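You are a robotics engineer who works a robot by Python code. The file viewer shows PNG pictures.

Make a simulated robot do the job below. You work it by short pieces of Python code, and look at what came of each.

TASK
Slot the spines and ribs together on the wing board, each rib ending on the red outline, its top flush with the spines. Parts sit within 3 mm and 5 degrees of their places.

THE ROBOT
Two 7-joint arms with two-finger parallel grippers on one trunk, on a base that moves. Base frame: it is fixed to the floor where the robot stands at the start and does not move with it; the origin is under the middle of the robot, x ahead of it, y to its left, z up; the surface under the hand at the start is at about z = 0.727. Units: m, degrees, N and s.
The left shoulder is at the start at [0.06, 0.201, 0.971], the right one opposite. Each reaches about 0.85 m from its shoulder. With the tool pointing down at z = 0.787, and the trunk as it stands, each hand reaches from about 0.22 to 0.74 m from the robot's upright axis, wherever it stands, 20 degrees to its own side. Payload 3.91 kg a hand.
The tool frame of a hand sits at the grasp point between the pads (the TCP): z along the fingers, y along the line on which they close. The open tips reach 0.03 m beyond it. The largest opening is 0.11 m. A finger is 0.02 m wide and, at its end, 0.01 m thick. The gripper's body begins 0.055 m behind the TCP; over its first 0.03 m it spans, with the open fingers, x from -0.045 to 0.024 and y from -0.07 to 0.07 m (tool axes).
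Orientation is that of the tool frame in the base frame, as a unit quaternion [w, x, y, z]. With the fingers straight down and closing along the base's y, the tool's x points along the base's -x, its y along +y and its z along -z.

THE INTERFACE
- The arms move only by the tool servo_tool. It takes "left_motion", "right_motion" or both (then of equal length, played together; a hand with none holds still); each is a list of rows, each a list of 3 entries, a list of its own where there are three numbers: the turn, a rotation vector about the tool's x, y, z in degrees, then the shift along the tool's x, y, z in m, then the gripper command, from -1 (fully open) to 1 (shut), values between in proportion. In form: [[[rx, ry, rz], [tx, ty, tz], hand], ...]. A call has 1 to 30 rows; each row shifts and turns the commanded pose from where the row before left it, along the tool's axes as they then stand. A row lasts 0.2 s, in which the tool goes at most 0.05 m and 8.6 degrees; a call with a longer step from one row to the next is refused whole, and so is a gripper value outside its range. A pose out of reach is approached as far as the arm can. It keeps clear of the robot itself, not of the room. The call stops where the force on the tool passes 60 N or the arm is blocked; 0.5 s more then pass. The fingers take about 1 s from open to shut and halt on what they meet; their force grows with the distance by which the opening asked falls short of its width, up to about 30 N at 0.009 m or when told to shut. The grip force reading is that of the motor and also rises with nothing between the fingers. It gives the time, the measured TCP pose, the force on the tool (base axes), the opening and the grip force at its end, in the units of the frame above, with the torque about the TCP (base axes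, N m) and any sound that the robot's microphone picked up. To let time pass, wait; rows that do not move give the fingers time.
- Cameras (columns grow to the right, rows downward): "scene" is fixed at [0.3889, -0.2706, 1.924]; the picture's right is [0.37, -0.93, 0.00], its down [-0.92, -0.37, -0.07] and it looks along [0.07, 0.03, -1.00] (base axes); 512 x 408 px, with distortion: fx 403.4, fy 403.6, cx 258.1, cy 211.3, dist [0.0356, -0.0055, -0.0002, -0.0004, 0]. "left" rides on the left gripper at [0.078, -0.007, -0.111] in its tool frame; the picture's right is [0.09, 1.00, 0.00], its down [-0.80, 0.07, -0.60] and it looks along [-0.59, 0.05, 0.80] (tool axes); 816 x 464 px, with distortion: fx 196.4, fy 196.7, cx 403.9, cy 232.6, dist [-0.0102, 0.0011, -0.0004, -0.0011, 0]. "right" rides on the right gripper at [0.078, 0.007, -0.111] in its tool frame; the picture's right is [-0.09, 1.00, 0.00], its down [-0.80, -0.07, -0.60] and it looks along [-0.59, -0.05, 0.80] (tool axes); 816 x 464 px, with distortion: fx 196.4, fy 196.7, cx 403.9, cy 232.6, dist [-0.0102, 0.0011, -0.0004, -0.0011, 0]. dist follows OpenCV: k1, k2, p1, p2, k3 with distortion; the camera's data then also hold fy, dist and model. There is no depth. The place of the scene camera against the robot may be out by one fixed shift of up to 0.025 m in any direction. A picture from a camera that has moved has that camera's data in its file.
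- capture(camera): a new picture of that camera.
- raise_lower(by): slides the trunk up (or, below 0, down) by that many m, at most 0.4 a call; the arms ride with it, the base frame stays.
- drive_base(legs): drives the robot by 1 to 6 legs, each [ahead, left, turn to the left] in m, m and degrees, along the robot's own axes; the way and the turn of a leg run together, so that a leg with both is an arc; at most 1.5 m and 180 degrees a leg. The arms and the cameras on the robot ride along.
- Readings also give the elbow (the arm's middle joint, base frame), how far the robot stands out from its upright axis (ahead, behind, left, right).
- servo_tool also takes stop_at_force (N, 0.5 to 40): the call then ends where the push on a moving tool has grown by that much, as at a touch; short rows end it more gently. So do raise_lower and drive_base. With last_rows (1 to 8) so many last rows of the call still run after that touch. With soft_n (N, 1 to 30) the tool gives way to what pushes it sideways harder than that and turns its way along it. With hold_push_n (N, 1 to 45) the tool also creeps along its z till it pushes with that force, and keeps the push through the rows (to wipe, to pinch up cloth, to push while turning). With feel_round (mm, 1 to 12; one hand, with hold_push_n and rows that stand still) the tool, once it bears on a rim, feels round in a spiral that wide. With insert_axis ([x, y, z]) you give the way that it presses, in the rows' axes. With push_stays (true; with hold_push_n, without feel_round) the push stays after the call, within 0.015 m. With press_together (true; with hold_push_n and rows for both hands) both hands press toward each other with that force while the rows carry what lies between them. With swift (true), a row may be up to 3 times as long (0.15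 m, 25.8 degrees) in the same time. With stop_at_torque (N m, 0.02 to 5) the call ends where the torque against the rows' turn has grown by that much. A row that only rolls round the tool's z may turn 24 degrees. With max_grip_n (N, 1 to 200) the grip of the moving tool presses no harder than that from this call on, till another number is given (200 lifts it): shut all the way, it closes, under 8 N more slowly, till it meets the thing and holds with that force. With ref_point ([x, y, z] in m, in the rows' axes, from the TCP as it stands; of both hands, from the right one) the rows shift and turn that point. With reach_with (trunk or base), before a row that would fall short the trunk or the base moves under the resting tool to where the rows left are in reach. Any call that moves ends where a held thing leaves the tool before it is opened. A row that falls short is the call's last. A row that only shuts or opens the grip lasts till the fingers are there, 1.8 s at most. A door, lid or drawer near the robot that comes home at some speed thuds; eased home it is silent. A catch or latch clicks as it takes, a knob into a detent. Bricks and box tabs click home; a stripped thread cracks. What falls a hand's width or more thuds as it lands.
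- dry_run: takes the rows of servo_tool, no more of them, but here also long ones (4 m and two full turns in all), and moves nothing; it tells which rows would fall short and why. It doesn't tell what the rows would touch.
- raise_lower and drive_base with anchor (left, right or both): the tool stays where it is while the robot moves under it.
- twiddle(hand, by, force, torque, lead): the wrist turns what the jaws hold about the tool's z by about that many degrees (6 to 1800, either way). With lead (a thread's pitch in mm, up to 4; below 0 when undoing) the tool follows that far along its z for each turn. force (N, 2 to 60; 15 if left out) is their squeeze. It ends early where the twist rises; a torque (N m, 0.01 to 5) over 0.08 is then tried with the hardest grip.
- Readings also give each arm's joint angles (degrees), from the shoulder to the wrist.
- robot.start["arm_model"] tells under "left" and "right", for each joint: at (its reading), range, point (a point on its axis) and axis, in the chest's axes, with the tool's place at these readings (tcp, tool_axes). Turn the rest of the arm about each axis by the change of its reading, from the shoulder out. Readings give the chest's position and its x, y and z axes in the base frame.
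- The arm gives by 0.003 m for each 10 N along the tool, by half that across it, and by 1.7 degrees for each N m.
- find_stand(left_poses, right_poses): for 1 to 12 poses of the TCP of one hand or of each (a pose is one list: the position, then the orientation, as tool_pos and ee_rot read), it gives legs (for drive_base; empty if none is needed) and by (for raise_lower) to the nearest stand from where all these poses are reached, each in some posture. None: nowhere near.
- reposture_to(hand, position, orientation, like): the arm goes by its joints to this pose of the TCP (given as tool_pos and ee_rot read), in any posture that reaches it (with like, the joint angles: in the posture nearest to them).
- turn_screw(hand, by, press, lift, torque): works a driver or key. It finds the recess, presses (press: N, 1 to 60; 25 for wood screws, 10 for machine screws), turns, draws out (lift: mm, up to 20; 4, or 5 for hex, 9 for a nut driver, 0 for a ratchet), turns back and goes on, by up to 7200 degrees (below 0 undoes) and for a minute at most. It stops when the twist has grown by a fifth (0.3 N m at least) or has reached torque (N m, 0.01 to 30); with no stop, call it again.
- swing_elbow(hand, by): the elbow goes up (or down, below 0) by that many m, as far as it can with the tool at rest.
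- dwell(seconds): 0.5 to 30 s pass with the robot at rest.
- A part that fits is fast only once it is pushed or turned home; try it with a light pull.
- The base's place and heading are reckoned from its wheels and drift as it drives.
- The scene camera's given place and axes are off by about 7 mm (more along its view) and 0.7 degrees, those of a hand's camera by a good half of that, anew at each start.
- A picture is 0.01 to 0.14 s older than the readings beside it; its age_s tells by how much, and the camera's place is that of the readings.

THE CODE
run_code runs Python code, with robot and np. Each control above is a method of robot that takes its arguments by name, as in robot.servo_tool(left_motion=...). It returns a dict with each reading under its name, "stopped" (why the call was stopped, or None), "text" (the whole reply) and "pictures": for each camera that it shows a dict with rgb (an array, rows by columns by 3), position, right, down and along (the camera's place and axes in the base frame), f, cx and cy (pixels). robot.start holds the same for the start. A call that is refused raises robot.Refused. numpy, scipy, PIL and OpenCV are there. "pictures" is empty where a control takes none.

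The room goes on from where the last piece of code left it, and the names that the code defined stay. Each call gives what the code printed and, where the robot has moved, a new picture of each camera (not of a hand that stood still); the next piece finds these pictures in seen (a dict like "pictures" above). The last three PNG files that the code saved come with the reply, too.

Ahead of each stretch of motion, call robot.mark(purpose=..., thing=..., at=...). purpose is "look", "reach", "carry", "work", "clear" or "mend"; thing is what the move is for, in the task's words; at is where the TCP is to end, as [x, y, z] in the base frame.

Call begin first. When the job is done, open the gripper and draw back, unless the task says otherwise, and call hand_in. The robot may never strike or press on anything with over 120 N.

Request:
begin()

```text
The code runs in /workdir/runs/start0.
time: 0.0
left_tool_pos: [0.4925, 0.0814, 0.9706]
left_ee_rot: [-0.001, -0.001, 1.0, 0.0]
left_contact_force: [-0.3, -0.4, 0.1]
left_wrist_torque: [0.02, -0.05, 0.0]
left_gripper_width: 0.1097
left_grip_force: 0.0
left_joint angles: [-24.7, 33.0, -2.5, 82.0, -17.9, 73.6, 28.8]
left_elbow: [0.2268, 0.2264, 1.2644]
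right_tool_pos: [0.3595, -0.2631, 1.0214]
right_ee_rot: [-0.001, 0.0, 1.0, 0.0]
right_contact_force: [-0.8, 0.0, -0.2]
right_wrist_torque: [0.0, 0.03, -0.02]
right_gripper_width: 0.1102
right_grip_force: 0.0
right_joint angles: [-2.0, -0.5, 3.8, 104.7, -20.3, 78.6, 10.3]
right_elbow: [0.0564, -0.3156, 1.2858]
trunk travel left (down, up): [-0.415, 0.175]
robot x, y, heading: [0.0008, -0.0004, 0.0]
stands out: [0.542, 0.287, 0.295, 0.384]
chest position: [0.0024, -0.0001, 0.97]
chest axes: [[1.0, 0.0, -0.0016], [0.0, 1.0, 0.0005], [0.0016, -0.0005, 1.0]]
at 0 s; pictures: scene, right, left
```

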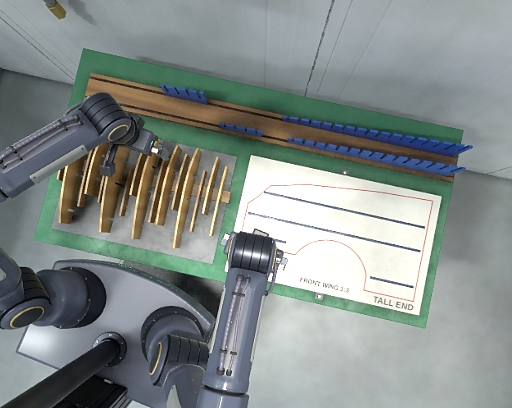

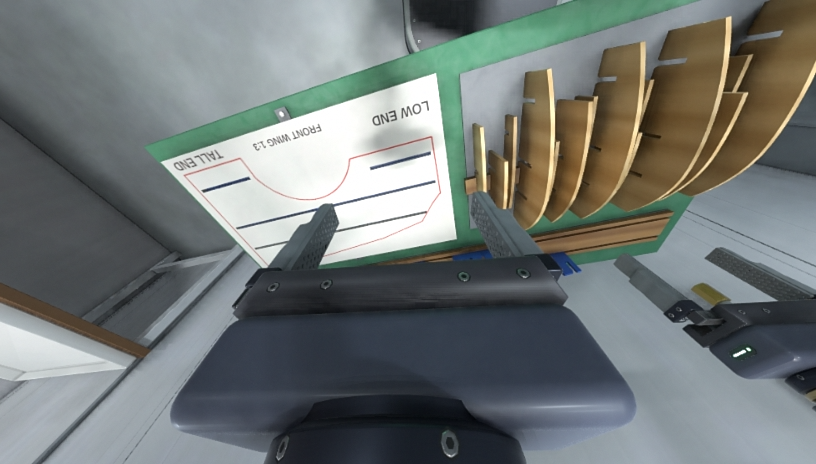

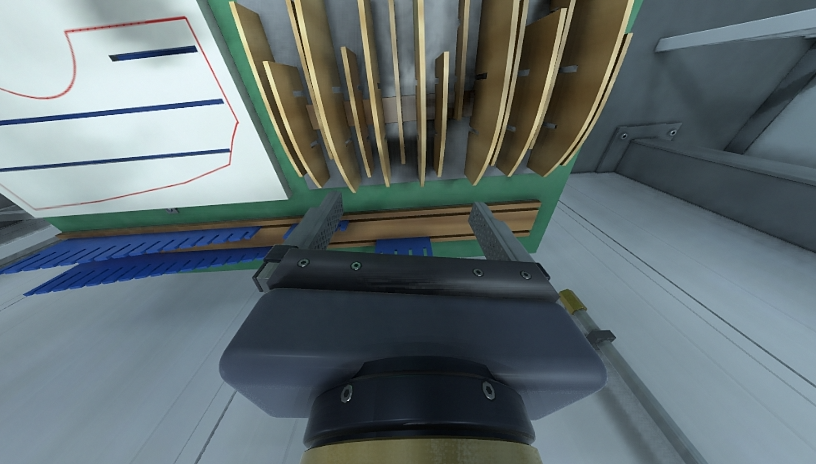

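```python
import cv2, json, os, pickle
from PIL import Image
S=robot.start
print(S.keys())
print(S['text'])
P0=S['pictures']
for k,p in P0.items():
    print(k,{a:(b if a!='rgb' else b.shape) for a,b in p.items()})
print(S['arm_model'])
def save(img,name,scale=1,box=None):
    a=img
    if box is not None:
        x0,y0,x1,y1=box; a=a[y0:y1,x0:x1]
    a=cv2.resize(np.ascontiguousarray(a),None,fx=scale,fy=scale,interpolation=cv2.INTER_CUBIC)
    Image.fromarray(a).save(name)
save(P0['scene']['rgb'],'s0.png',3.5,(20,30,490,340))
save(P0['right']['rgb'],'r0.png',2.2,(130,0,816,300))
save(P0['left']['rgb'],'l0.png',2.4,(0,0,680,310))
```

```text
dict_keys(['stopped', 'text', 'time', 'left_tool_pos', 'left_ee_rot', 'left_contact_force', 'left_wrist_torque', 'left_gripper_width', 'left_grip_force', 'left_joint angles', 'left_elbow', 'right_tool_pos', 'right_ee_rot', 'right_contact_force', 'right_wrist_torque', 'right_gripper_width', 'right_grip_force', 'right_joint angles', 'right_elbow', 'trunk travel left (down, up)', 'robot x, y, heading', 'stands out', 'chest position', 'chest axes', 'pictures', 'arm_model'])
time: 0.0
left_tool_pos: [0.4925, 0.0814, 0.9706]
left_ee_rot: [-0.001, -0.001, 1.0, 0.0]
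left_contact_force: [-0.3, -0.4, 0.1]
left_wrist_torque: [0.02, -0.05, 0.0]
left_gripper_width: 0.1097
left_grip_force: 0.0
left_joint angles: [-24.7, 33.0, -2.5, 82.0, -17.9, 73.6, 28.8]
left_elbow: [0.2268, 0.2264, 1.2644]
right_tool_pos: [0.3595, -0.2631, 1.0214]
right_ee_rot: [-0.001, 0.0, 1.0, 0.0]
right_contact_force: [-0.8, 0.0, -0.2]
right_wrist_torque: [0.0, 0.03, -0.02]
right_gripper_width: 0.1102
right_grip_force: 0.0
right_joint angles: [-2.0, -0.5, 3.8, 104.7, -20.3, 78.6, 10.3]
right_elbow: [0.0564, -0.3156, 1.2858]
trunk travel left (down, up): [-0.415, 0.175]
robot x, y, heading: [0.0008, -0.0004, 0.0]
stands out: [0.542, 0.287, 0.295, 0.384]
chest position: [0.0024, -0.0001, 0.97]
chest axes: [[1.0, 0.0, -0.0016], [0.0, 1.0, 0.0005], [0.0016, -0.0005, 1.0]]
scene {'position': array([ 0.3889, -0.2706,  1.924 ]), 'right': array([ 0.3745, -0.9272,  0.    ]), 'down': array([-0.9248, -0.3735, -0.0728]), 'along': array([ 0.0675,  0.0273, -0.9973]), 'f': 403.4, 'cx': 258.1, 'cy': 211.3, 'fy': 403.6, 'dist': array([ 0.0356, -0.0055, -0.0002, -0.0004,  0.    ]), 'model': 'radial', 'age_s': 0.042, 'rgb': (408, 512, 3)}
right {'position': array([ 0.2827, -0.2569,  1.1311]), 'right': array([0.0867, 0.9962, 0.0016]), 'down': array([ 0.8026, -0.0707,  0.5924]), 'along': array([ 0.5903, -0.0501, -0.8056]), 'f': 196.4, 'cx': 403.9, 'cy': 232.6, 'fy': 196.7, 'dist': array([-0.0102,  0.0011, -0.0004, -0.0011,  0.    ]), 'model': 'radial', 'age_s': 0.048, 'rgb': (464, 816, 3)}
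left {'position': array([0.4131, 0.0747, 1.0794]), 'right': array([-8.97e-02,  9.96e-01,  5.00e-04]), 'down': array([0.8001, 0.0717, 0.5956]), 'along': array([ 0.5932,  0.0539, -0.8033]), 'f': 196.4, 'cx': 403.9, 'cy': 232.6, 'fy': 196.7, 'dist': array([-0.0102,  0.0011, -0.0004, -0.0011,  0.    ]), 'model': 'radial', 'age_s': 0.044, 'rgb': (464, 816, 3)}
{'left': {'at': [-24.68, 33.02, -2.54, 82.04, -17.86, 73.62, 28.83], 'range': [[-129.0, 129.0], [-84.0, 118.0], [-147.0, 147.0], [2.0, 152.0], [-164.0, 164.0], [-115.0, 115.0], [-172.0, 172.0]], 'point': [[0.0587, 0.1466, -0.1509], [0.0585, 0.2019, 0.0002], [0.1085, 0.2094, 0.0881], [0.2254, 0.2269, 0.2931], [0.3093, 0.1807, 0.2651], [0.4878, 0.0826, 0.2058], [0.488, 0.0825, 0.1358]], 'axis': [[-0.0015, 0.3433, 0.9392], [0.418, 0.8534, -0.3113], [-0.4937, -0.0742, -0.8664], [0.3838, 0.8754, -0.2937], [-0.8412, 0.4627, 0.2799], [0.4822, 0.8761, 0.0007], [-0.0023, 0.0005, 1.0]], 'slides': [False, False, False, False, False, False, False], 'tcp': [0.4883, 0.0825, 0.0008], 'tool_axes': [[-1.0, 0.0, -0.0023], [0.0, 1.0, -0.0005], [0.0023, -0.0005, -1.0]]}, 'right': {'at': [-1.96, -0.51, 3.77, 104.73, -20.34, 78.57, 10.29], 'range': [[-129.0, 129.0], [-84.0, 118.0], [-147.0, 147.0], [2.0, 152.0], [-164.0, 164.0], [-115.0, 115.0], [-172.0, 172.0]], 'point': [[0.0587, -0.1458, -0.1508], [0.0585, -0.201, 0.0004], [0.0574, -0.2357, 0.0957], [0.055, -0.3168, 0.3179], [0.1513, -0.2993, 0.2983], [0.356, -0.2622, 0.2567], [0.3562, -0.2622, 0.1867]], 'axis': [[0.0015, 0.3425, -0.9395], [-0.0347, 0.939, 0.3422], [-0.0103, -0.3427, 0.9394], [-0.1004, 0.935, 0.34], [0.9649, 0.175, -0.1961], [-0.1786, 0.9839, -0.0008], [0.0022, -0.0004, -1.0]], 'slides': [False, False, False, False, False, False, False], 'tcp': [0.3565, -0.2623, 0.0517],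 'tool_axes': [[-1.0, 0.0, -0.0022], [0.0, 1.0, -0.0004], [0.0022, -0.0004, -1.0]]}}
at 0 s; pictures: s0.png, r0.png, l0.png
```

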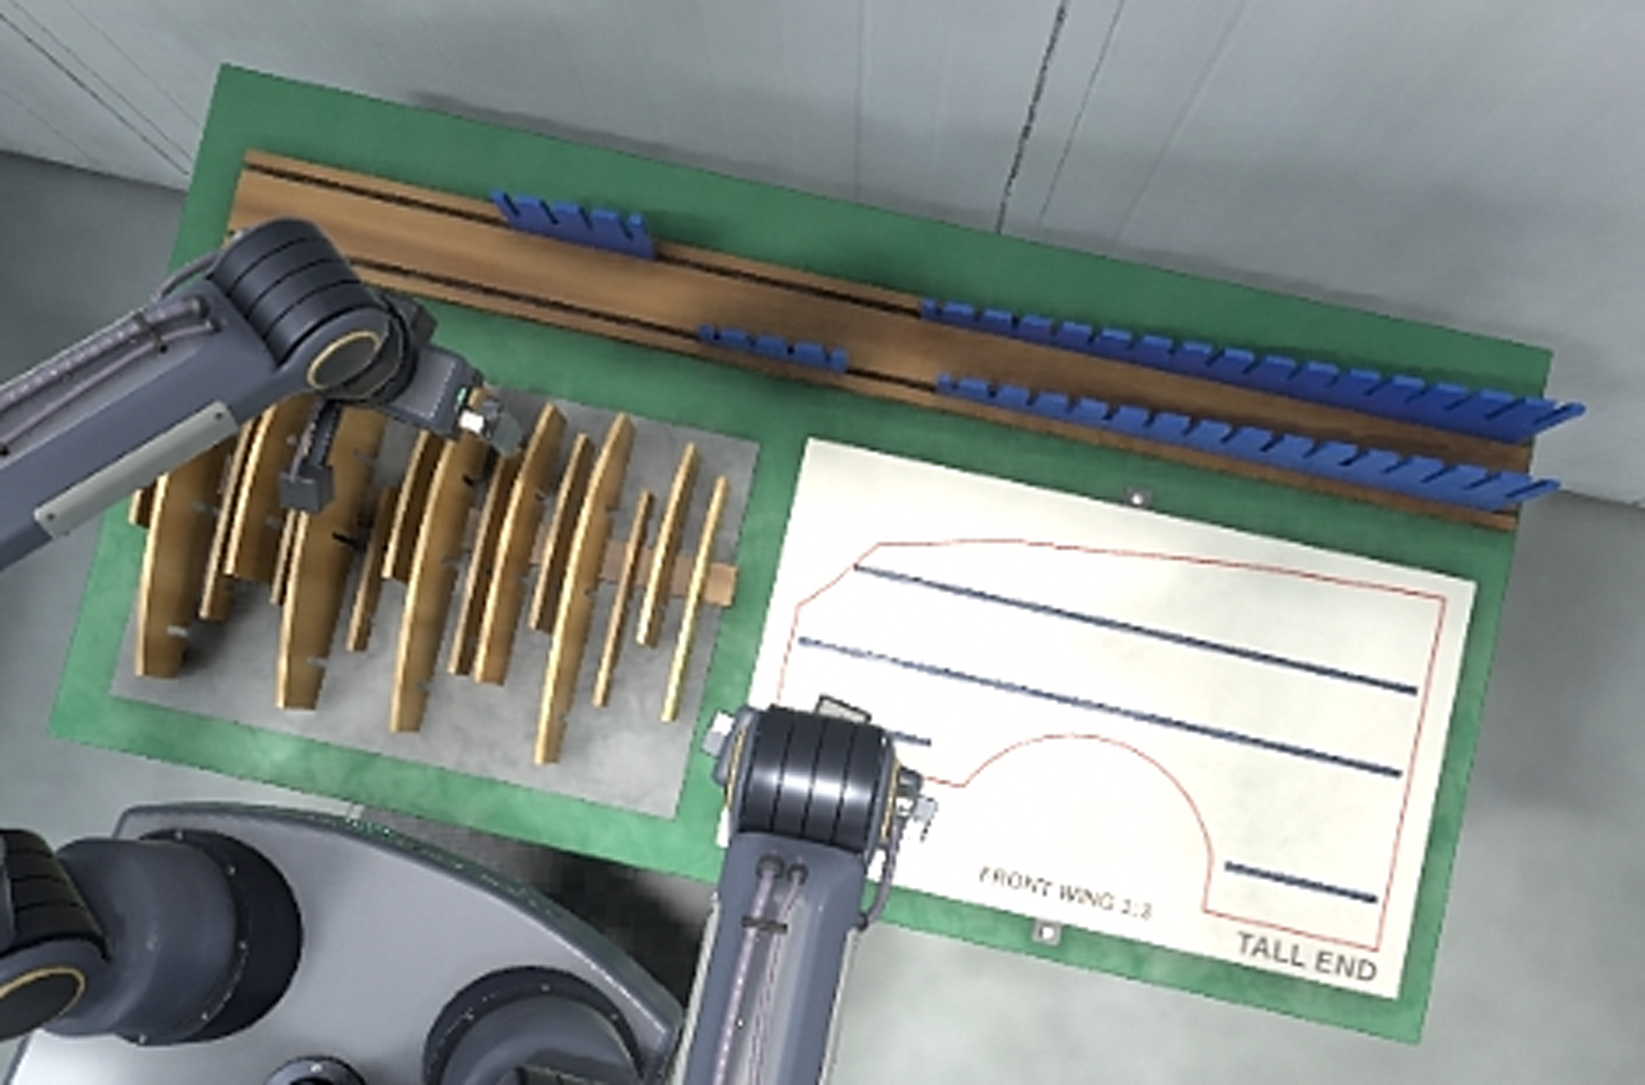

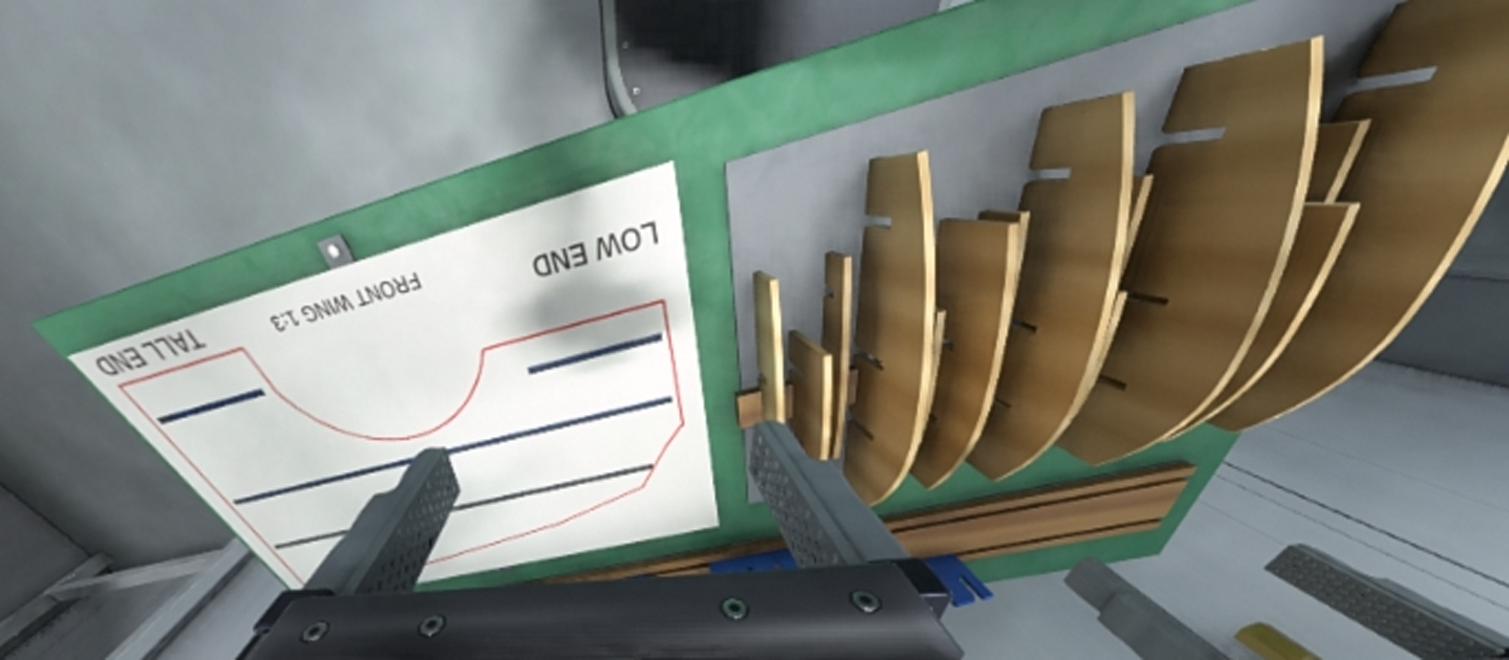

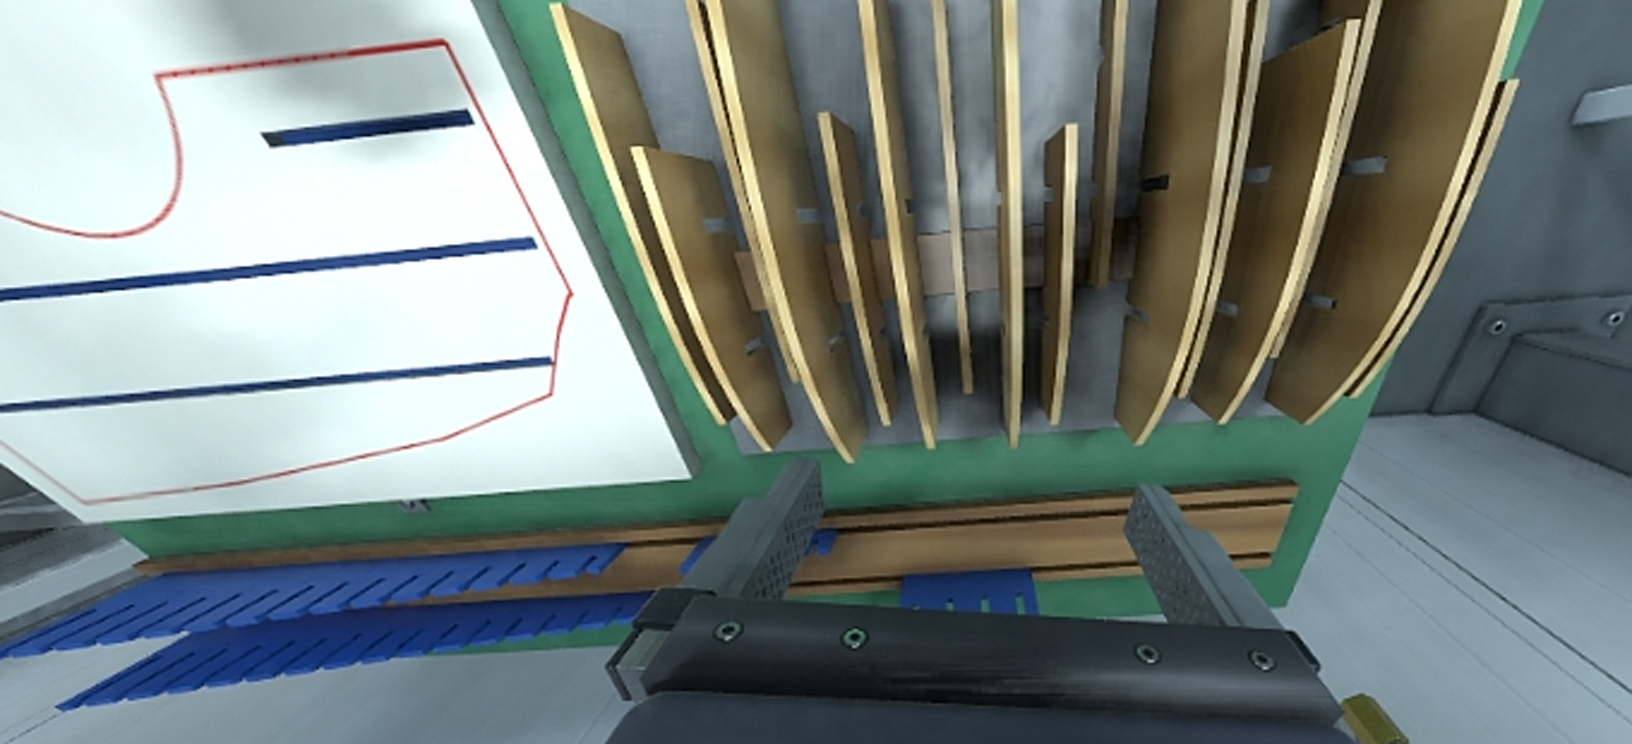

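```python
from scipy.spatial.transform import Rotation as Rot
from scipy.optimize import least_squares
def camR(p): 
    R=np.array([p['right'],p['down'],p['along']],float)
    U,_,Vt=np.linalg.svd(R); return U@Vt
def camK(p): return np.array([[p['f'],0,p['cx']],[0,p['fy'],p['cy']],[0,0,1.]])
def proj(p,X):
    X=np.asarray(X,float); sh=X.shape[:-1]
    c=(X.reshape(-1,3)-p['position'])@camR(p).T
    z=np.maximum(c[:,2],1e-4)
    x=c[:,0]/z;y=c[:,1]/z
    k1,k2,p1,p2,k3=p['dist']; r2=x*x+y*y
    f=1+k1*r2+k2*r2**2+k3*r2**3
    xd=x*f+2*p1*x*y+p2*(r2+2*x*x); yd=y*f+p1*(r2+2*y*y)+2*p2*x*y
    return np.stack([p['f']*xd+p['cx'],p['fy']*yd+p['cy']],-1).reshape(sh+(2,))
def ray(p,uv):
    uv=np.asarray(uv,float); sh=uv.shape[:-1]
    n=cv2.undistortPointsIter(uv.reshape(-1,1,2),camK(p),np.array(p['dist'],float),None,None,(3,50,1e-10)).reshape(-1,2)
    d=np.c_[n,np.ones(len(n))]@camR(p)
    d/=np.linalg.norm(d,axis=1)[:,None]
    return d.reshape(sh+(3,))
def onz(p,uv,z):
    d=ray(p,uv); t=(z-p['position'][2])/d[...,2]
    return p['position']+d*t[...,None]
def tri(ps,uvs):
    A=np.zeros((3,3));b=np.zeros(3)
    for p,uv in zip(ps,uvs):
        d=ray(p,uv);M=np.eye(3)-np.outer(d,d);A+=M;b+=M@p['position']
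    X=np.linalg.solve(A,b)
    return X,[np.round(proj(p,X)-np.array(uv),2) for p,uv in zip(ps,uvs)]
def rect(p,O,ex,ey,w,h,res):
    u,v=np.meshgrid(np.arange(int(w/res))*res,np.arange(int(h/res))*res)
    X=np.array(O)+u[...,None]*np.array(ex)+v[...,None]*np.array(ey)
    uv=proj(p,X).astype(np.float32)
    return cv2.remap(np.ascontiguousarray(p['rgb']),uv[...,0],uv[...,1],cv2.INTER_CUBIC)
def px(x,y,s,x0,y0): return np.array([(x+.5)/s-.5+x0,(y+.5)/s-.5+y0])
sc=lambda x,y:px(x,y,3.5,20,30); rc=lambda x,y:px(x,y,2.2,130,0); lc=lambda x,y:px(x,y,2.4,0,0)
ps,pr,pl=P0['scene'],P0['right'],P0['left']
print('board far-left corner',tri([ps,pr,pl],[sc(808,438),rc(718,526),lc(691,478)]))
print('board far-left corner',tri([pr,pl],[rc(718,526),lc(691,478)]))
print('outline nearleft',tri([pr,pl],[rc(665,301),lc(444,42)]))
print('outline arch left',tri([pr,pl],[rc(484,349),lc(157,75)]))
print('outline arch left',tri([ps,pr,pl],[sc(964,786),rc(484,349),lc(157,75)]))
print('outline nose',tri([ps,pr,pl],[sc(797,607),rc(683,424),lc(571,293)]))
print('table far left',tri([ps,pr,pl],[sc(222,65),rc(1160,553),lc(1286,606)]))
print('table near right',tri([ps,pr],[sc(1419,1043),rc(33,322)]))
for q in [(222,65),(1550,352),(1419,1043),(49,735)]: print(onz(ps,sc(*q),0.727))
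pickle.dump(P0,open('P0.pkl','wb'))
save(P0['scene']['rgb'],'s0.png',7,(45,130,245,270))
save(P0['scene']['rgb'],'s1.png',6.5,(210,100,480,190))
```

```text
board far-left corner (array([ 0.62048483, -0.14781426,  0.71379952]), [array([-1.33, -0.13]), array([-1.4 , -0.24]), array([-0.21,  0.82])])
board far-left corner (array([ 0.61727625, -0.14498308,  0.71778826]), [array([ 0.05, -0.33]), array([-0.13,  0.42])])
outline nearleft (array([ 0.36358676, -0.20917128,  0.71727446]), [array([-0.27,  0.91]), array([-0.06, -1.63])])
outline arch left (array([ 0.39054093, -0.37831889,  0.71333817]), [array([-0.07,  0.56]), array([-0.07, -0.97])])
outline arch left (array([ 0.39194003, -0.3847047 ,  0.70703664]), [array([-1.32, -0.09]), array([-2.23,  0.64]), array([2.32, 1.03])])
outline nose (array([ 0.48204649, -0.19379425,  0.71329995]), [array([-1.31, -0.63]), array([-1.72,  0.07]), array([-0.52, -0.25])])
table far left (array([0.73289962, 0.45631807, 0.6994393 ]), [array([-1.06,  1.38]), array([-3.24, -0.18]), array([1.23, 1.94])])
table near right (array([ 0.33460974, -0.83838324,  0.66870973]), [array([-0.04,  0.36]), array([0.55, 0.48])])
[0.73029585 0.4387028  0.727     ]
[ 0.92411401 -0.71375185  0.727     ]
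[ 0.33814145 -0.81176967  0.727     ]
[0.14661704 0.34030256 0.727     ]
at 0 s; pictures: s0.png, s1.png
```

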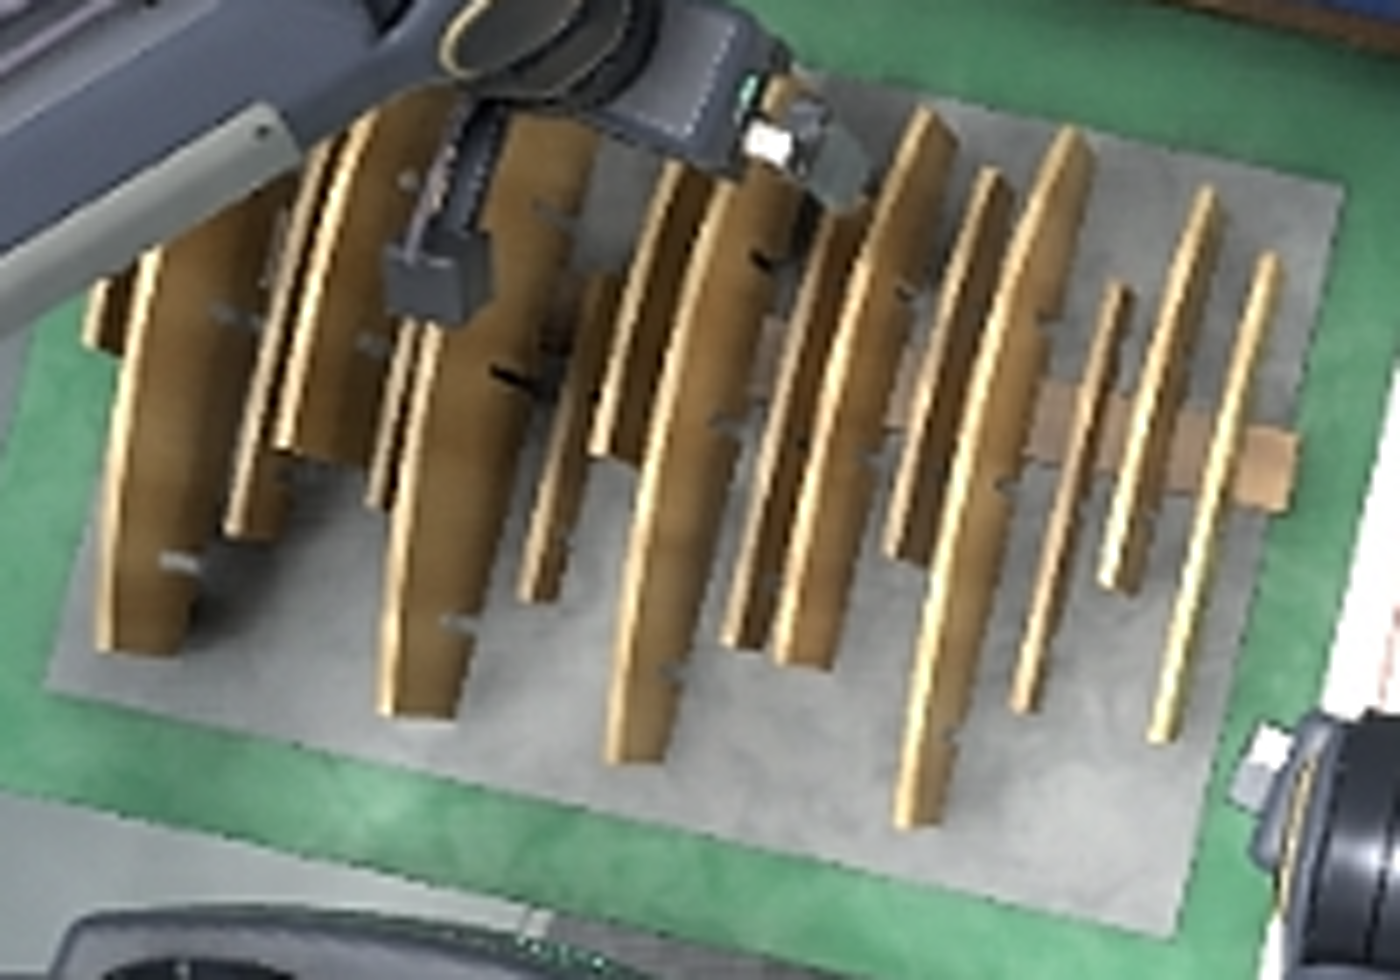

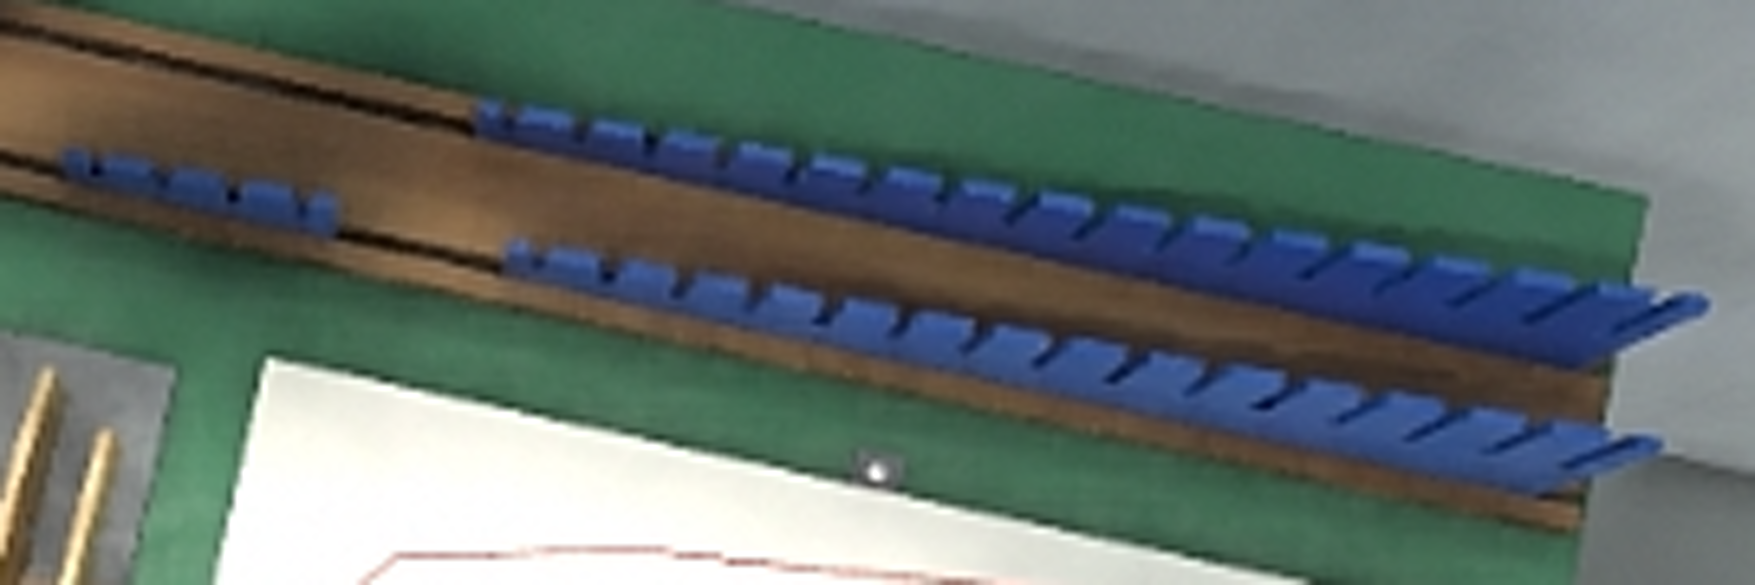

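```python
np.set_printoptions(precision=4,suppress=True,linewidth=160)
zb=0.715
g={'g1':[(855,567),(1415,691)],'g2':[(800,640),(1400,773)],'g4':[(1226,865),(1376,900)]}
for k,v in g.items():
    a,b=onz(ps,sc(*v[0]),zb),onz(ps,sc(*v[1]),zb)
    print(k,a,b,np.linalg.norm(a-b),np.degrees(np.arctan2(-(a-b)[0],(a-b)[1])))
th=np.radians(9.6); Rw=Rot.from_euler('z',th).as_matrix()
W=lambda X:np.asarray(X)@Rw
for k,v in g.items():
    print(k,W(onz(ps,sc(*v[0]),zb)),W(onz(ps,sc(*v[1]),zb)))
for n,q in dict(railfar0=(246,163),railfar1=(920,312),railnear0=(360,261),railnear1=(938,388),railnear2=(1512,515),ribrail=(735,585)).items(): print(n,W(onz(ps,sc(*q),0.715)))
for q in [(222,65),(1550,352),(1419,1043),(49,735)]: print(W(onz(ps,sc(*q),0.70)))
for q in [(130,808),(260,803),(400,825),(520,875),(620,950),(678,1020)]: print('chest',onz(ps,sc(*q),0.8),W(onz(ps,sc(*q),0.8)))
ex=Rw@np.array([0,-1,0.]);ey=Rw@np.array([-1,0,0.])
O=Rw@np.array([0.85,0.40,0.715])
Image.fromarray(rect(ps,O,ex,ey,1.35,0.9,0.0008)).save('rs.png')
Image.fromarray(rect(pr,O,ex,ey,1.35,0.7,0.0008)).save('rr.png')
save(ps['rgb'],'s2.png',4,(0,220,300,408))
```

```text
g1 [ 0.5324 -0.2316  0.715 ] [ 0.6121 -0.7135  0.715 ] 0.4884452946039773 9.39397723371613
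g2 [ 0.4563 -0.2113  0.715 ] [ 0.5422 -0.7258  0.715 ] 0.5215807402855729 9.479425049886075
g4 [ 0.4146 -0.6173  0.715 ] [ 0.4347 -0.7439  0.715 ] 0.12820350980017703 9.04468833783285
g1 [ 0.4863 -0.3171  0.715 ] [ 0.4846 -0.8056  0.715 ]
g2 [ 0.4146 -0.2845  0.715 ] [ 0.4135 -0.8061  0.715 ]
g4 [ 0.3058 -0.6778  0.715 ] [ 0.3046 -0.806   0.715 ]
railfar0 [0.7176 0.2765 0.715 ]
railfar1 [ 0.7167 -0.3247  0.715 ]
railnear0 [0.655  0.1604 0.715 ]
railnear1 [ 0.6545 -0.3541  0.715 ]
railnear2 [ 0.6505 -0.8578  0.715 ]
ribrail [ 0.4489 -0.2196  0.715 ]
[0.8035 0.3253 0.7   ]
[ 0.8024 -0.8697  0.7   ]
[ 0.1949 -0.8686  0.7   ]
[0.1982 0.3256 0.7   ]
chest [0.1326 0.2216 0.8   ] [0.1677 0.1964 0.8   ]
chest [0.1736 0.1297 0.8   ] [0.1928 0.0989 0.8   ]
chest [0.1984 0.0214 0.8   ] [ 0.1992 -0.0119  0.8   ]
chest [ 0.1976 -0.0811  0.8   ] [ 0.1813 -0.1129  0.8   ]
chest [ 0.1733 -0.1764  0.8   ] [ 0.1414 -0.2028  0.8   ]
chest [ 0.1406 -0.2391  0.8   ] [ 0.0988 -0.2592  0.8   ]
at 0 s; pictures: rs.png, rr.png, s2.png
```

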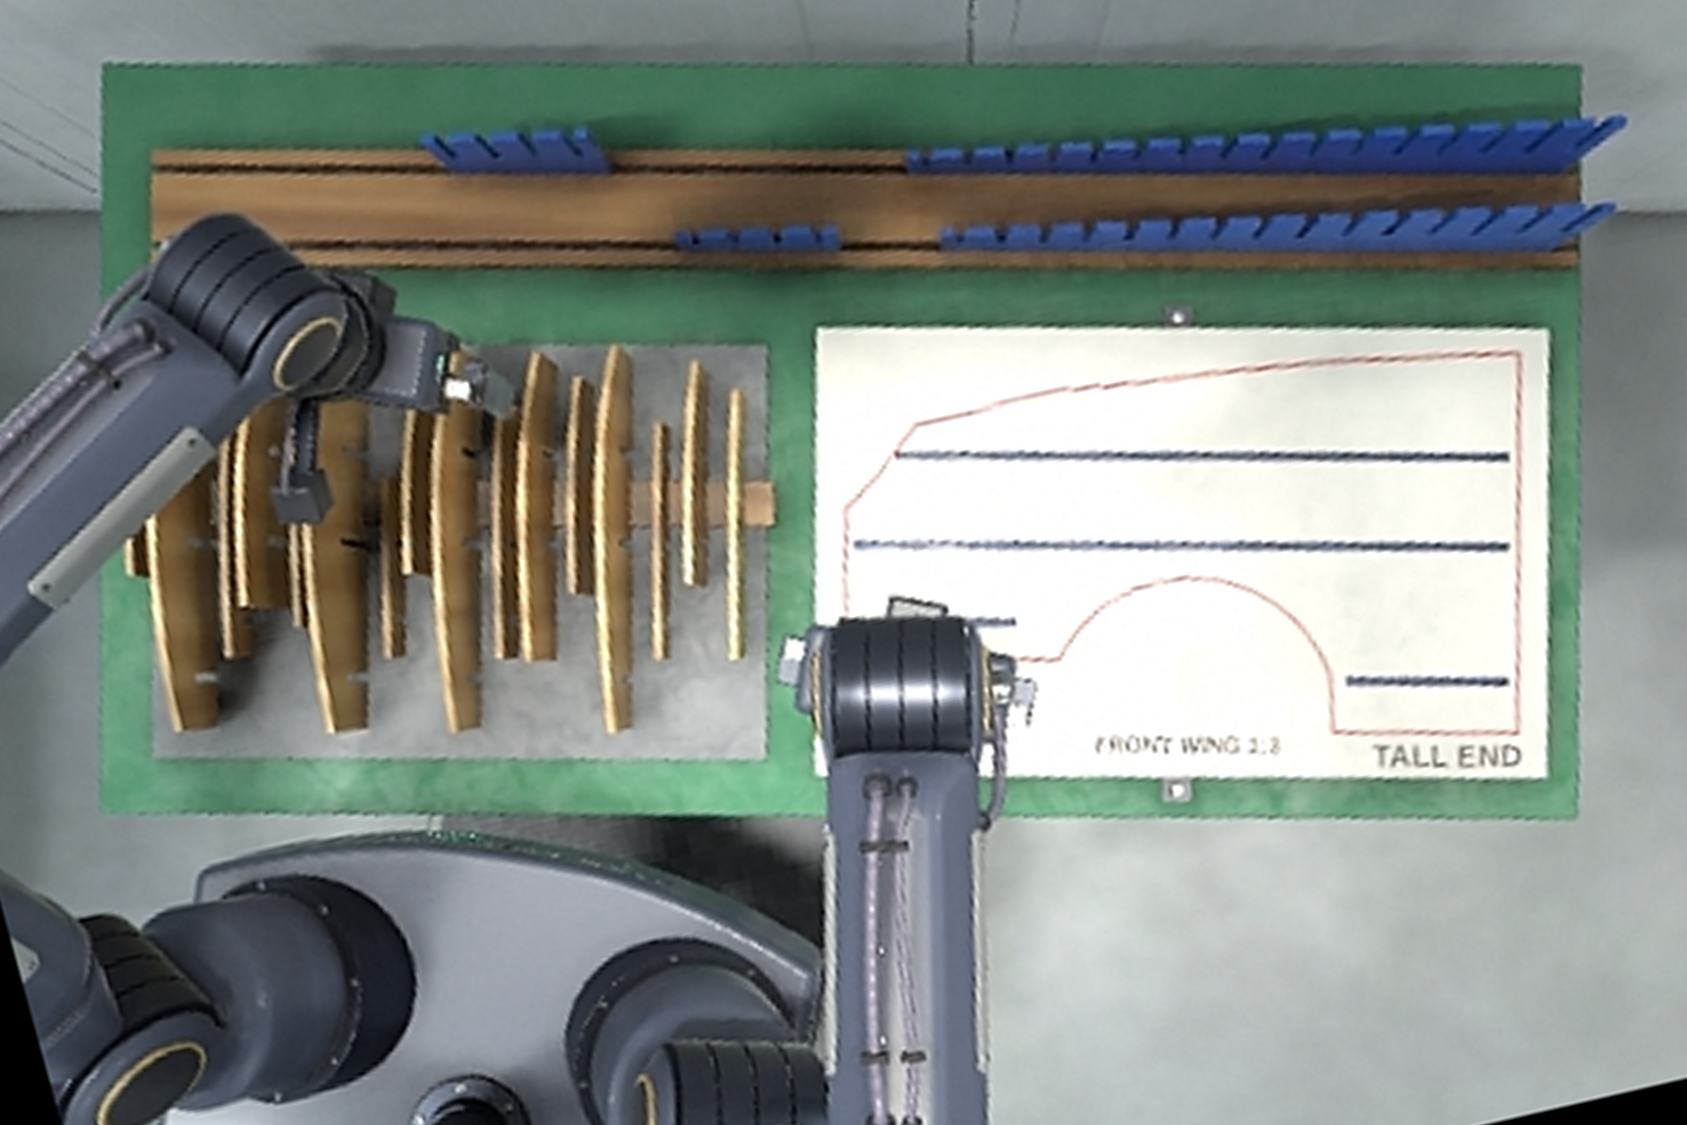

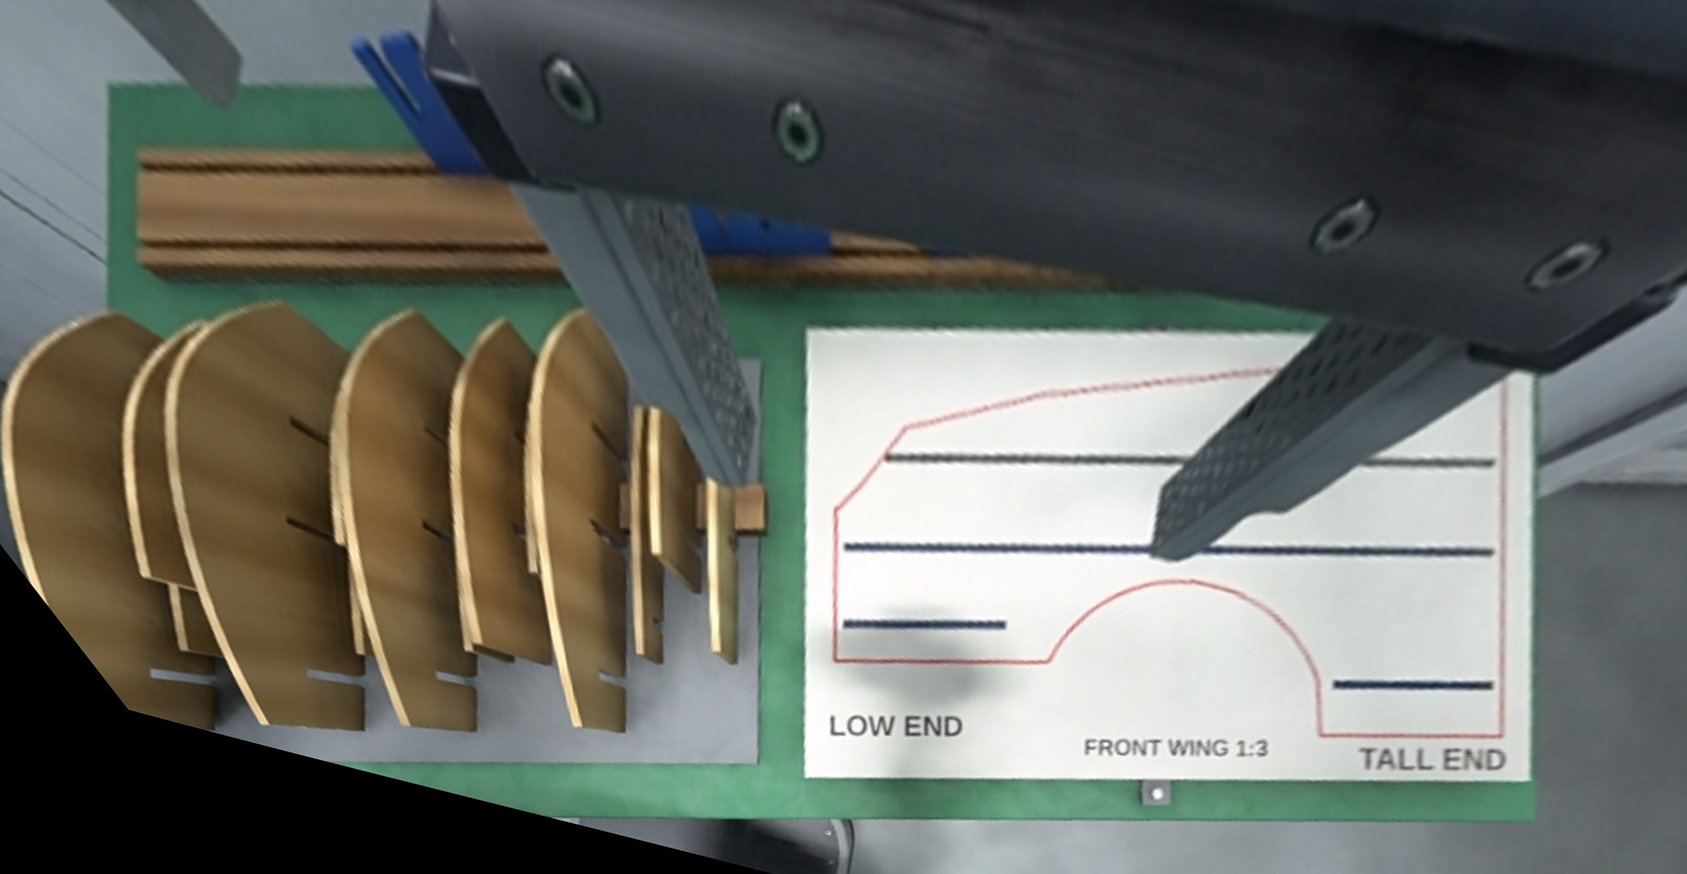

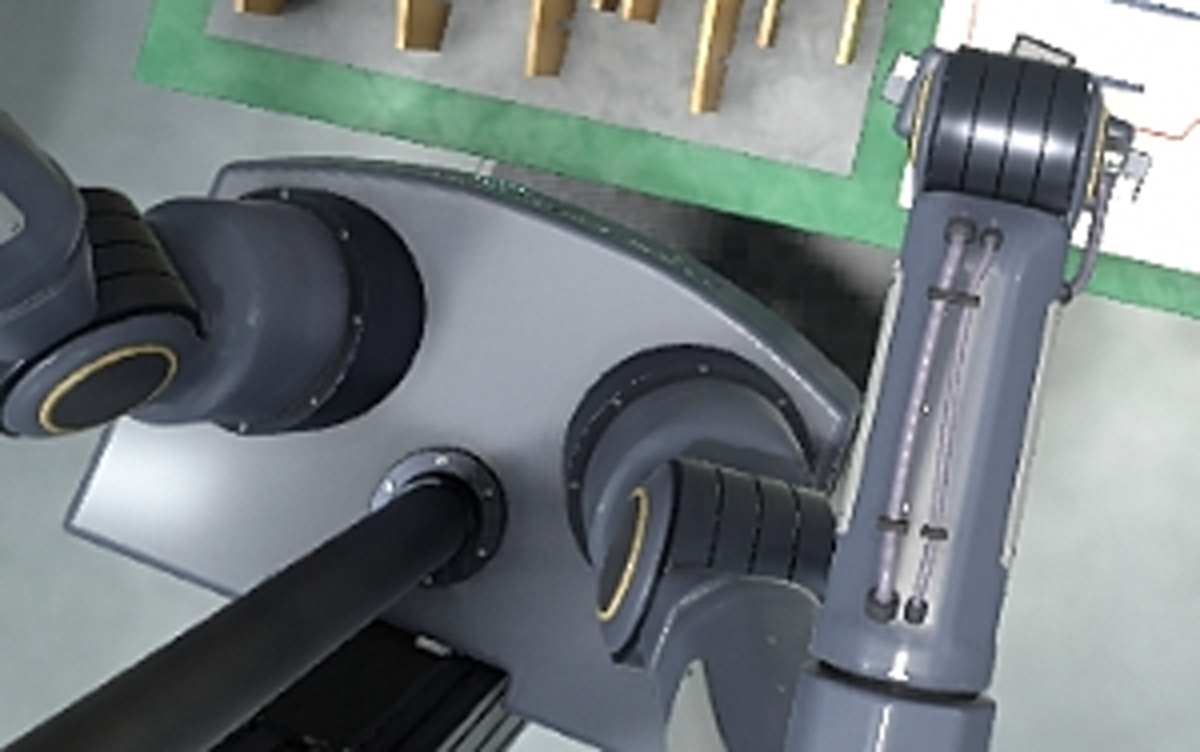

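```python
from scipy.spatial.transform import Slerp
def q2R(q): return Rot.from_quat([q[1],q[2],q[3],q[0]]).as_matrix()
def R2q(R):
    x,y,z,w=Rot.from_matrix(R).as_quat(); return [float(w),float(x),float(y),float(z)]
def pose(res,h='right'): return np.array(res[h+'_tool_pos'],float),q2R(res[h+'_ee_rot'])
def Rz(d): return Rot.from_euler('z',d,degrees=True).as_matrix()
Rdown=np.array([[-1,0,0],[0,1,0],[0,0,-1.]])
def gcmd(w): return float(np.clip(1-2*w/0.11,-1,1))
def blend(pts,rad):
    pts=[np.array(p,float) for p in pts]; out=[pts[0]]
    for i in range(1,len(pts)-1):
        a,b,c=pts[i-1],pts[i],pts[i+1]
        r=rad[i-1] if hasattr(rad,'__len__') else rad
        la,lc_=np.linalg.norm(a-b),np.linalg.norm(c-b)
        ra=min(r,la*(0.95 if i==1 else .5)); rc_=min(r,lc_*(0.95 if i==len(pts)-2 else .5))
        A=b+(a-b)/la*ra; C=b+(c-b)/lc_*rc_
        for t in np.linspace(0,1,25): out.append((1-t)**2*A+2*t*(1-t)*b+t*t*C)
    out.append(pts[-1]); return np.array(out)
def plan(p0,R0,pts,R1,g0,g1=None,rad=0.04,v=0.04,w=7.5,rot=(0,1),gr=(0,0.7),n=None):
    """poses along a blended path with eased ends"""
    c=blend([p0]+list(pts),rad); s=np.r_[0,np.cumsum(np.linalg.norm(np.diff(c,axis=0),axis=1))]; L=s[-1]
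    rv=Rot.from_matrix(R0.T@R1).as_rotvec()
    if g1 is None: g1=g0
    for N in range(n or 1,200):
        sp=np.minimum(1,np.minimum(np.arange(1,N+1),np.arange(N,0,-1))/2.5); f=np.cumsum(sp)/sp.sum()
        fr=np.clip((f-rot[0])/(rot[1]-rot[0]),0,1)
        if np.diff(np.r_[0,f]).max()*L<=v+1e-9 and np.diff(np.r_[0,fr]).max()*np.degrees(np.linalg.norm(rv))<=w: break
    out=[]
    for a,b in zip(f,fr):
        p=np.array([np.interp(a*L,s,c[:,k]) for k in range(3)])
        out.append((p,R0@Rot.from_rotvec(rv*b).as_matrix(),g0+(g1-g0)*float(np.clip((a-gr[0])/(gr[1]-gr[0]),0,1))))
    return out
def torows(p0,R0,poses):
    rows=[]
    for p,R,g in poses:
        rows.append([np.degrees(Rot.from_matrix(R0.T@R).as_rotvec()).tolist(),(R0.T@(p-p0)).tolist(),float(g)]); p0,R0=p,R
    return rows
B=lambda *X:Rw@np.array(X,float)
Rsp=Rz(9.6-90)@Rdown; Rrib=Rz(9.6)@Rdown
print(Rsp)
p0,R0=pose(S)
rows=torows(p0,R0,plan(p0,R0,[B(0.56,-0.22,0.93),B(0.654,-0.21,0.85),B(0.654,-0.21,0.76)],Rsp,-1,gcmd(.04),rot=(0,.6)))
r=robot.dry_run(right_motion=rows); print(len(rows),r['text']); print({k:v for k,v in r.items() if k!='text'})
def PP(X,R): return [*map(float,B(*X)),*R2q(R)]
for name,L in dict(tallshort=[PP((.717,-.02,.81),Rsp),PP((.717,-.02,.9),Rsp)],long=[PP((.717,-.62,.80),Rsp),PP((.717,-.62,.92),Rsp),PP((.414,-.58,.8),Rsp),PP((.305,-.74,.81),Rsp)],ribs=[PP((.43,.25,.8),Rrib),PP((.43,.25,.95),Rrib),PP((.42,-.79,.83),Rrib),PP((.42,-.79,.95),Rrib)]).items():
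    print(name,robot.find_stand(right_poses=L)['text'])
```

```text
[[-0.1668  0.986   0.    ]
 [ 0.986   0.1668  0.    ]
 [ 0.      0.     -1.    ]]
20 every row is in reach
{'stopped': None, 'every row is in reach': '', 'pictures': {}}
tallshort legs: [[0.15, -0.075, 0.0], [0.0, 0.0, 30.0]]
by: 0.1
long legs: [[0.225, -0.3, 0.0]]
by: 0.1
ribs legs: [[0.15, -0.075, 0.0], [0.0, 0.0, 30.0]]
by: 0.1
at 0 s; pictures: scene
```

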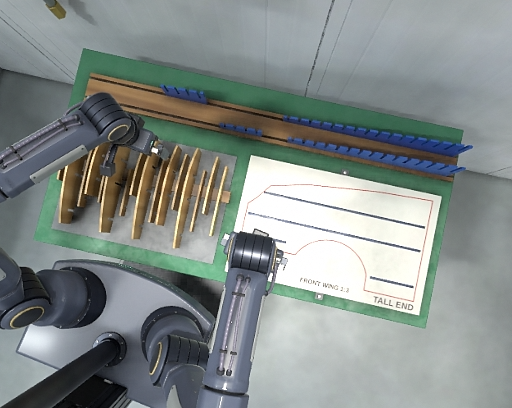

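```python
VIEWS=[]; STAND=0
def addview(h,res,tag):
    c=robot.capture(camera=h); p=c['pictures'][h]
    src=c if h+'_tool_pos' in c else res
    d=dict(h=h,pic=p,tag=tag,stand=STAND,res={k:v for k,v in src.items() if k not in('pictures','text')})
    VIEWS.append(d); return d
for h in ['scene','right','left']:
    VIEWS.append(dict(h=h,pic=P0[h],tag='start',stand=0,res={k:v for k,v in S.items() if k not in('pictures','text')}))
cur=S; G={'right':-1,'left':-1}
def brief(r,h='right'):
    p,R=pose(r,h)
    print('t',r['time'],'stop',r['stopped'],'W',W(p),'F',W(r[h+'_contact_force']).round(1),'T',W(r[h+'_wrist_torque']).round(2),'w',r[h+'_gripper_width'],'gf',r[h+'_grip_force'],'j',r[h+'_joint angles'],'chest',r['chest position'])
def go(pts,R1,g1=None,h='right',**k):
    global cur
    sk={a:k.pop(a) for a in list(k) if a in('stop_at_force','soft_n','max_grip_n','hold_push_n')}
    p0,R0=pose(cur,h)
    ps_=plan(p0,R0,pts,R1,G[h],g1,**k)
    rows=torows(p0,R0,ps_)
    cur=robot.servo_tool(**{h+'_motion':rows},**sk); G[h]=rows[-1][2]
    p,R=pose(cur,h); brief(cur,h)
    print('  rows',len(rows),'err mm',W(p-pts[-1])*1e3,'deg',W(np.degrees(Rot.from_matrix(R@R1.T).as_rotvec())))
    return cur
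robot.mark(purpose='reach',thing='low short spine',at=B(0.654,-0.21,0.76).tolist())
go([B(0.56,-0.215,0.90)],Rsp,gcmd(0.045))
print(cur['text'])
v=addview('right',cur,'in1'); print(v['res'].keys(), v['pic']['age_s'])
v2=addview('scene',cur,'in1')
save(v['pic']['rgb'],'a.png',2)
```

```text
t 3.1 stop None W [ 0.5602 -0.215   0.8995] F [-0.1  0.5 -0.2] T [ 0.01 -0.01  0.  ] w 0.0453 gf 0.0 j [-16.4, 48.7, -6.0, 65.1, -16.0, 71.2, 98.3] chest [0.0025, -0.0, 0.9711]
  rows 13 err mm [ 0.1841 -0.0325 -0.5   ] deg [-0.0271 -0.323   0.2166]
time: 3.1
left_tool_pos: [0.4922, 0.0819, 0.9709]
left_ee_rot: [-0.001, -0.001, 1.0, 0.0]
left_contact_force: [-0.9, 0.1, -0.1]
left_wrist_torque: [0.02, -0.05, 0.0]
left_gripper_width: 0.1097
left_grip_force: 0.1
left_joint angles: [-24.8, 32.8, -2.5, 82.2, -17.9, 73.7, 28.9]
left_elbow: [0.223, 0.2265, 1.264]
right_tool_pos: [0.5882, -0.1186, 0.8995]
right_ee_rot: [0.002, 0.644, 0.765, 0.002]
right_contact_force: [-0.2, 0.5, -0.2]
right_wrist_torque: [0.01, -0.01, 0.0]
right_gripper_width: 0.0453
right_grip_force: 0.0
right_joint angles: [-16.4, 48.7, -6.0, 65.1, -16.0, 71.2, 98.3]
right_elbow: [0.303, -0.212, 1.2073]
right joints allow a turn about the tool's z of: [110.0, -290.0]
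trunk travel left (down, up): [-0.415, 0.175]
robot x, y, heading: [0.0008, -0.0004, 0.0]
stands out: [0.647, 0.287, 0.295, 0.29]
chest position: [0.0025, -0.0, 0.9711]
chest axes: [[1.0, 0.0, -0.0024], [0.0, 1.0, 0.0], [0.0024, 0.0, 1.0]]
dict_keys(['stopped', 'time', 'left_tool_pos', 'left_ee_rot', 'left_contact_force', 'left_wrist_torque', 'left_gripper_width', 'left_grip_force', 'left_joint angles', 'left_elbow', 'right_tool_pos', 'right_ee_rot', 'right_contact_force', 'right_wrist_torque', 'right_gripper_width', 'right_grip_force', 'right_joint angles', 'right_elbow', "right joints allow a turn about the tool's z of", 'trunk travel left (down, up)', 'robot x, y, heading', 'stands out', 'chest position', 'chest axes']) 0.021
at 3 s; pictures: scene, right, a.png
```

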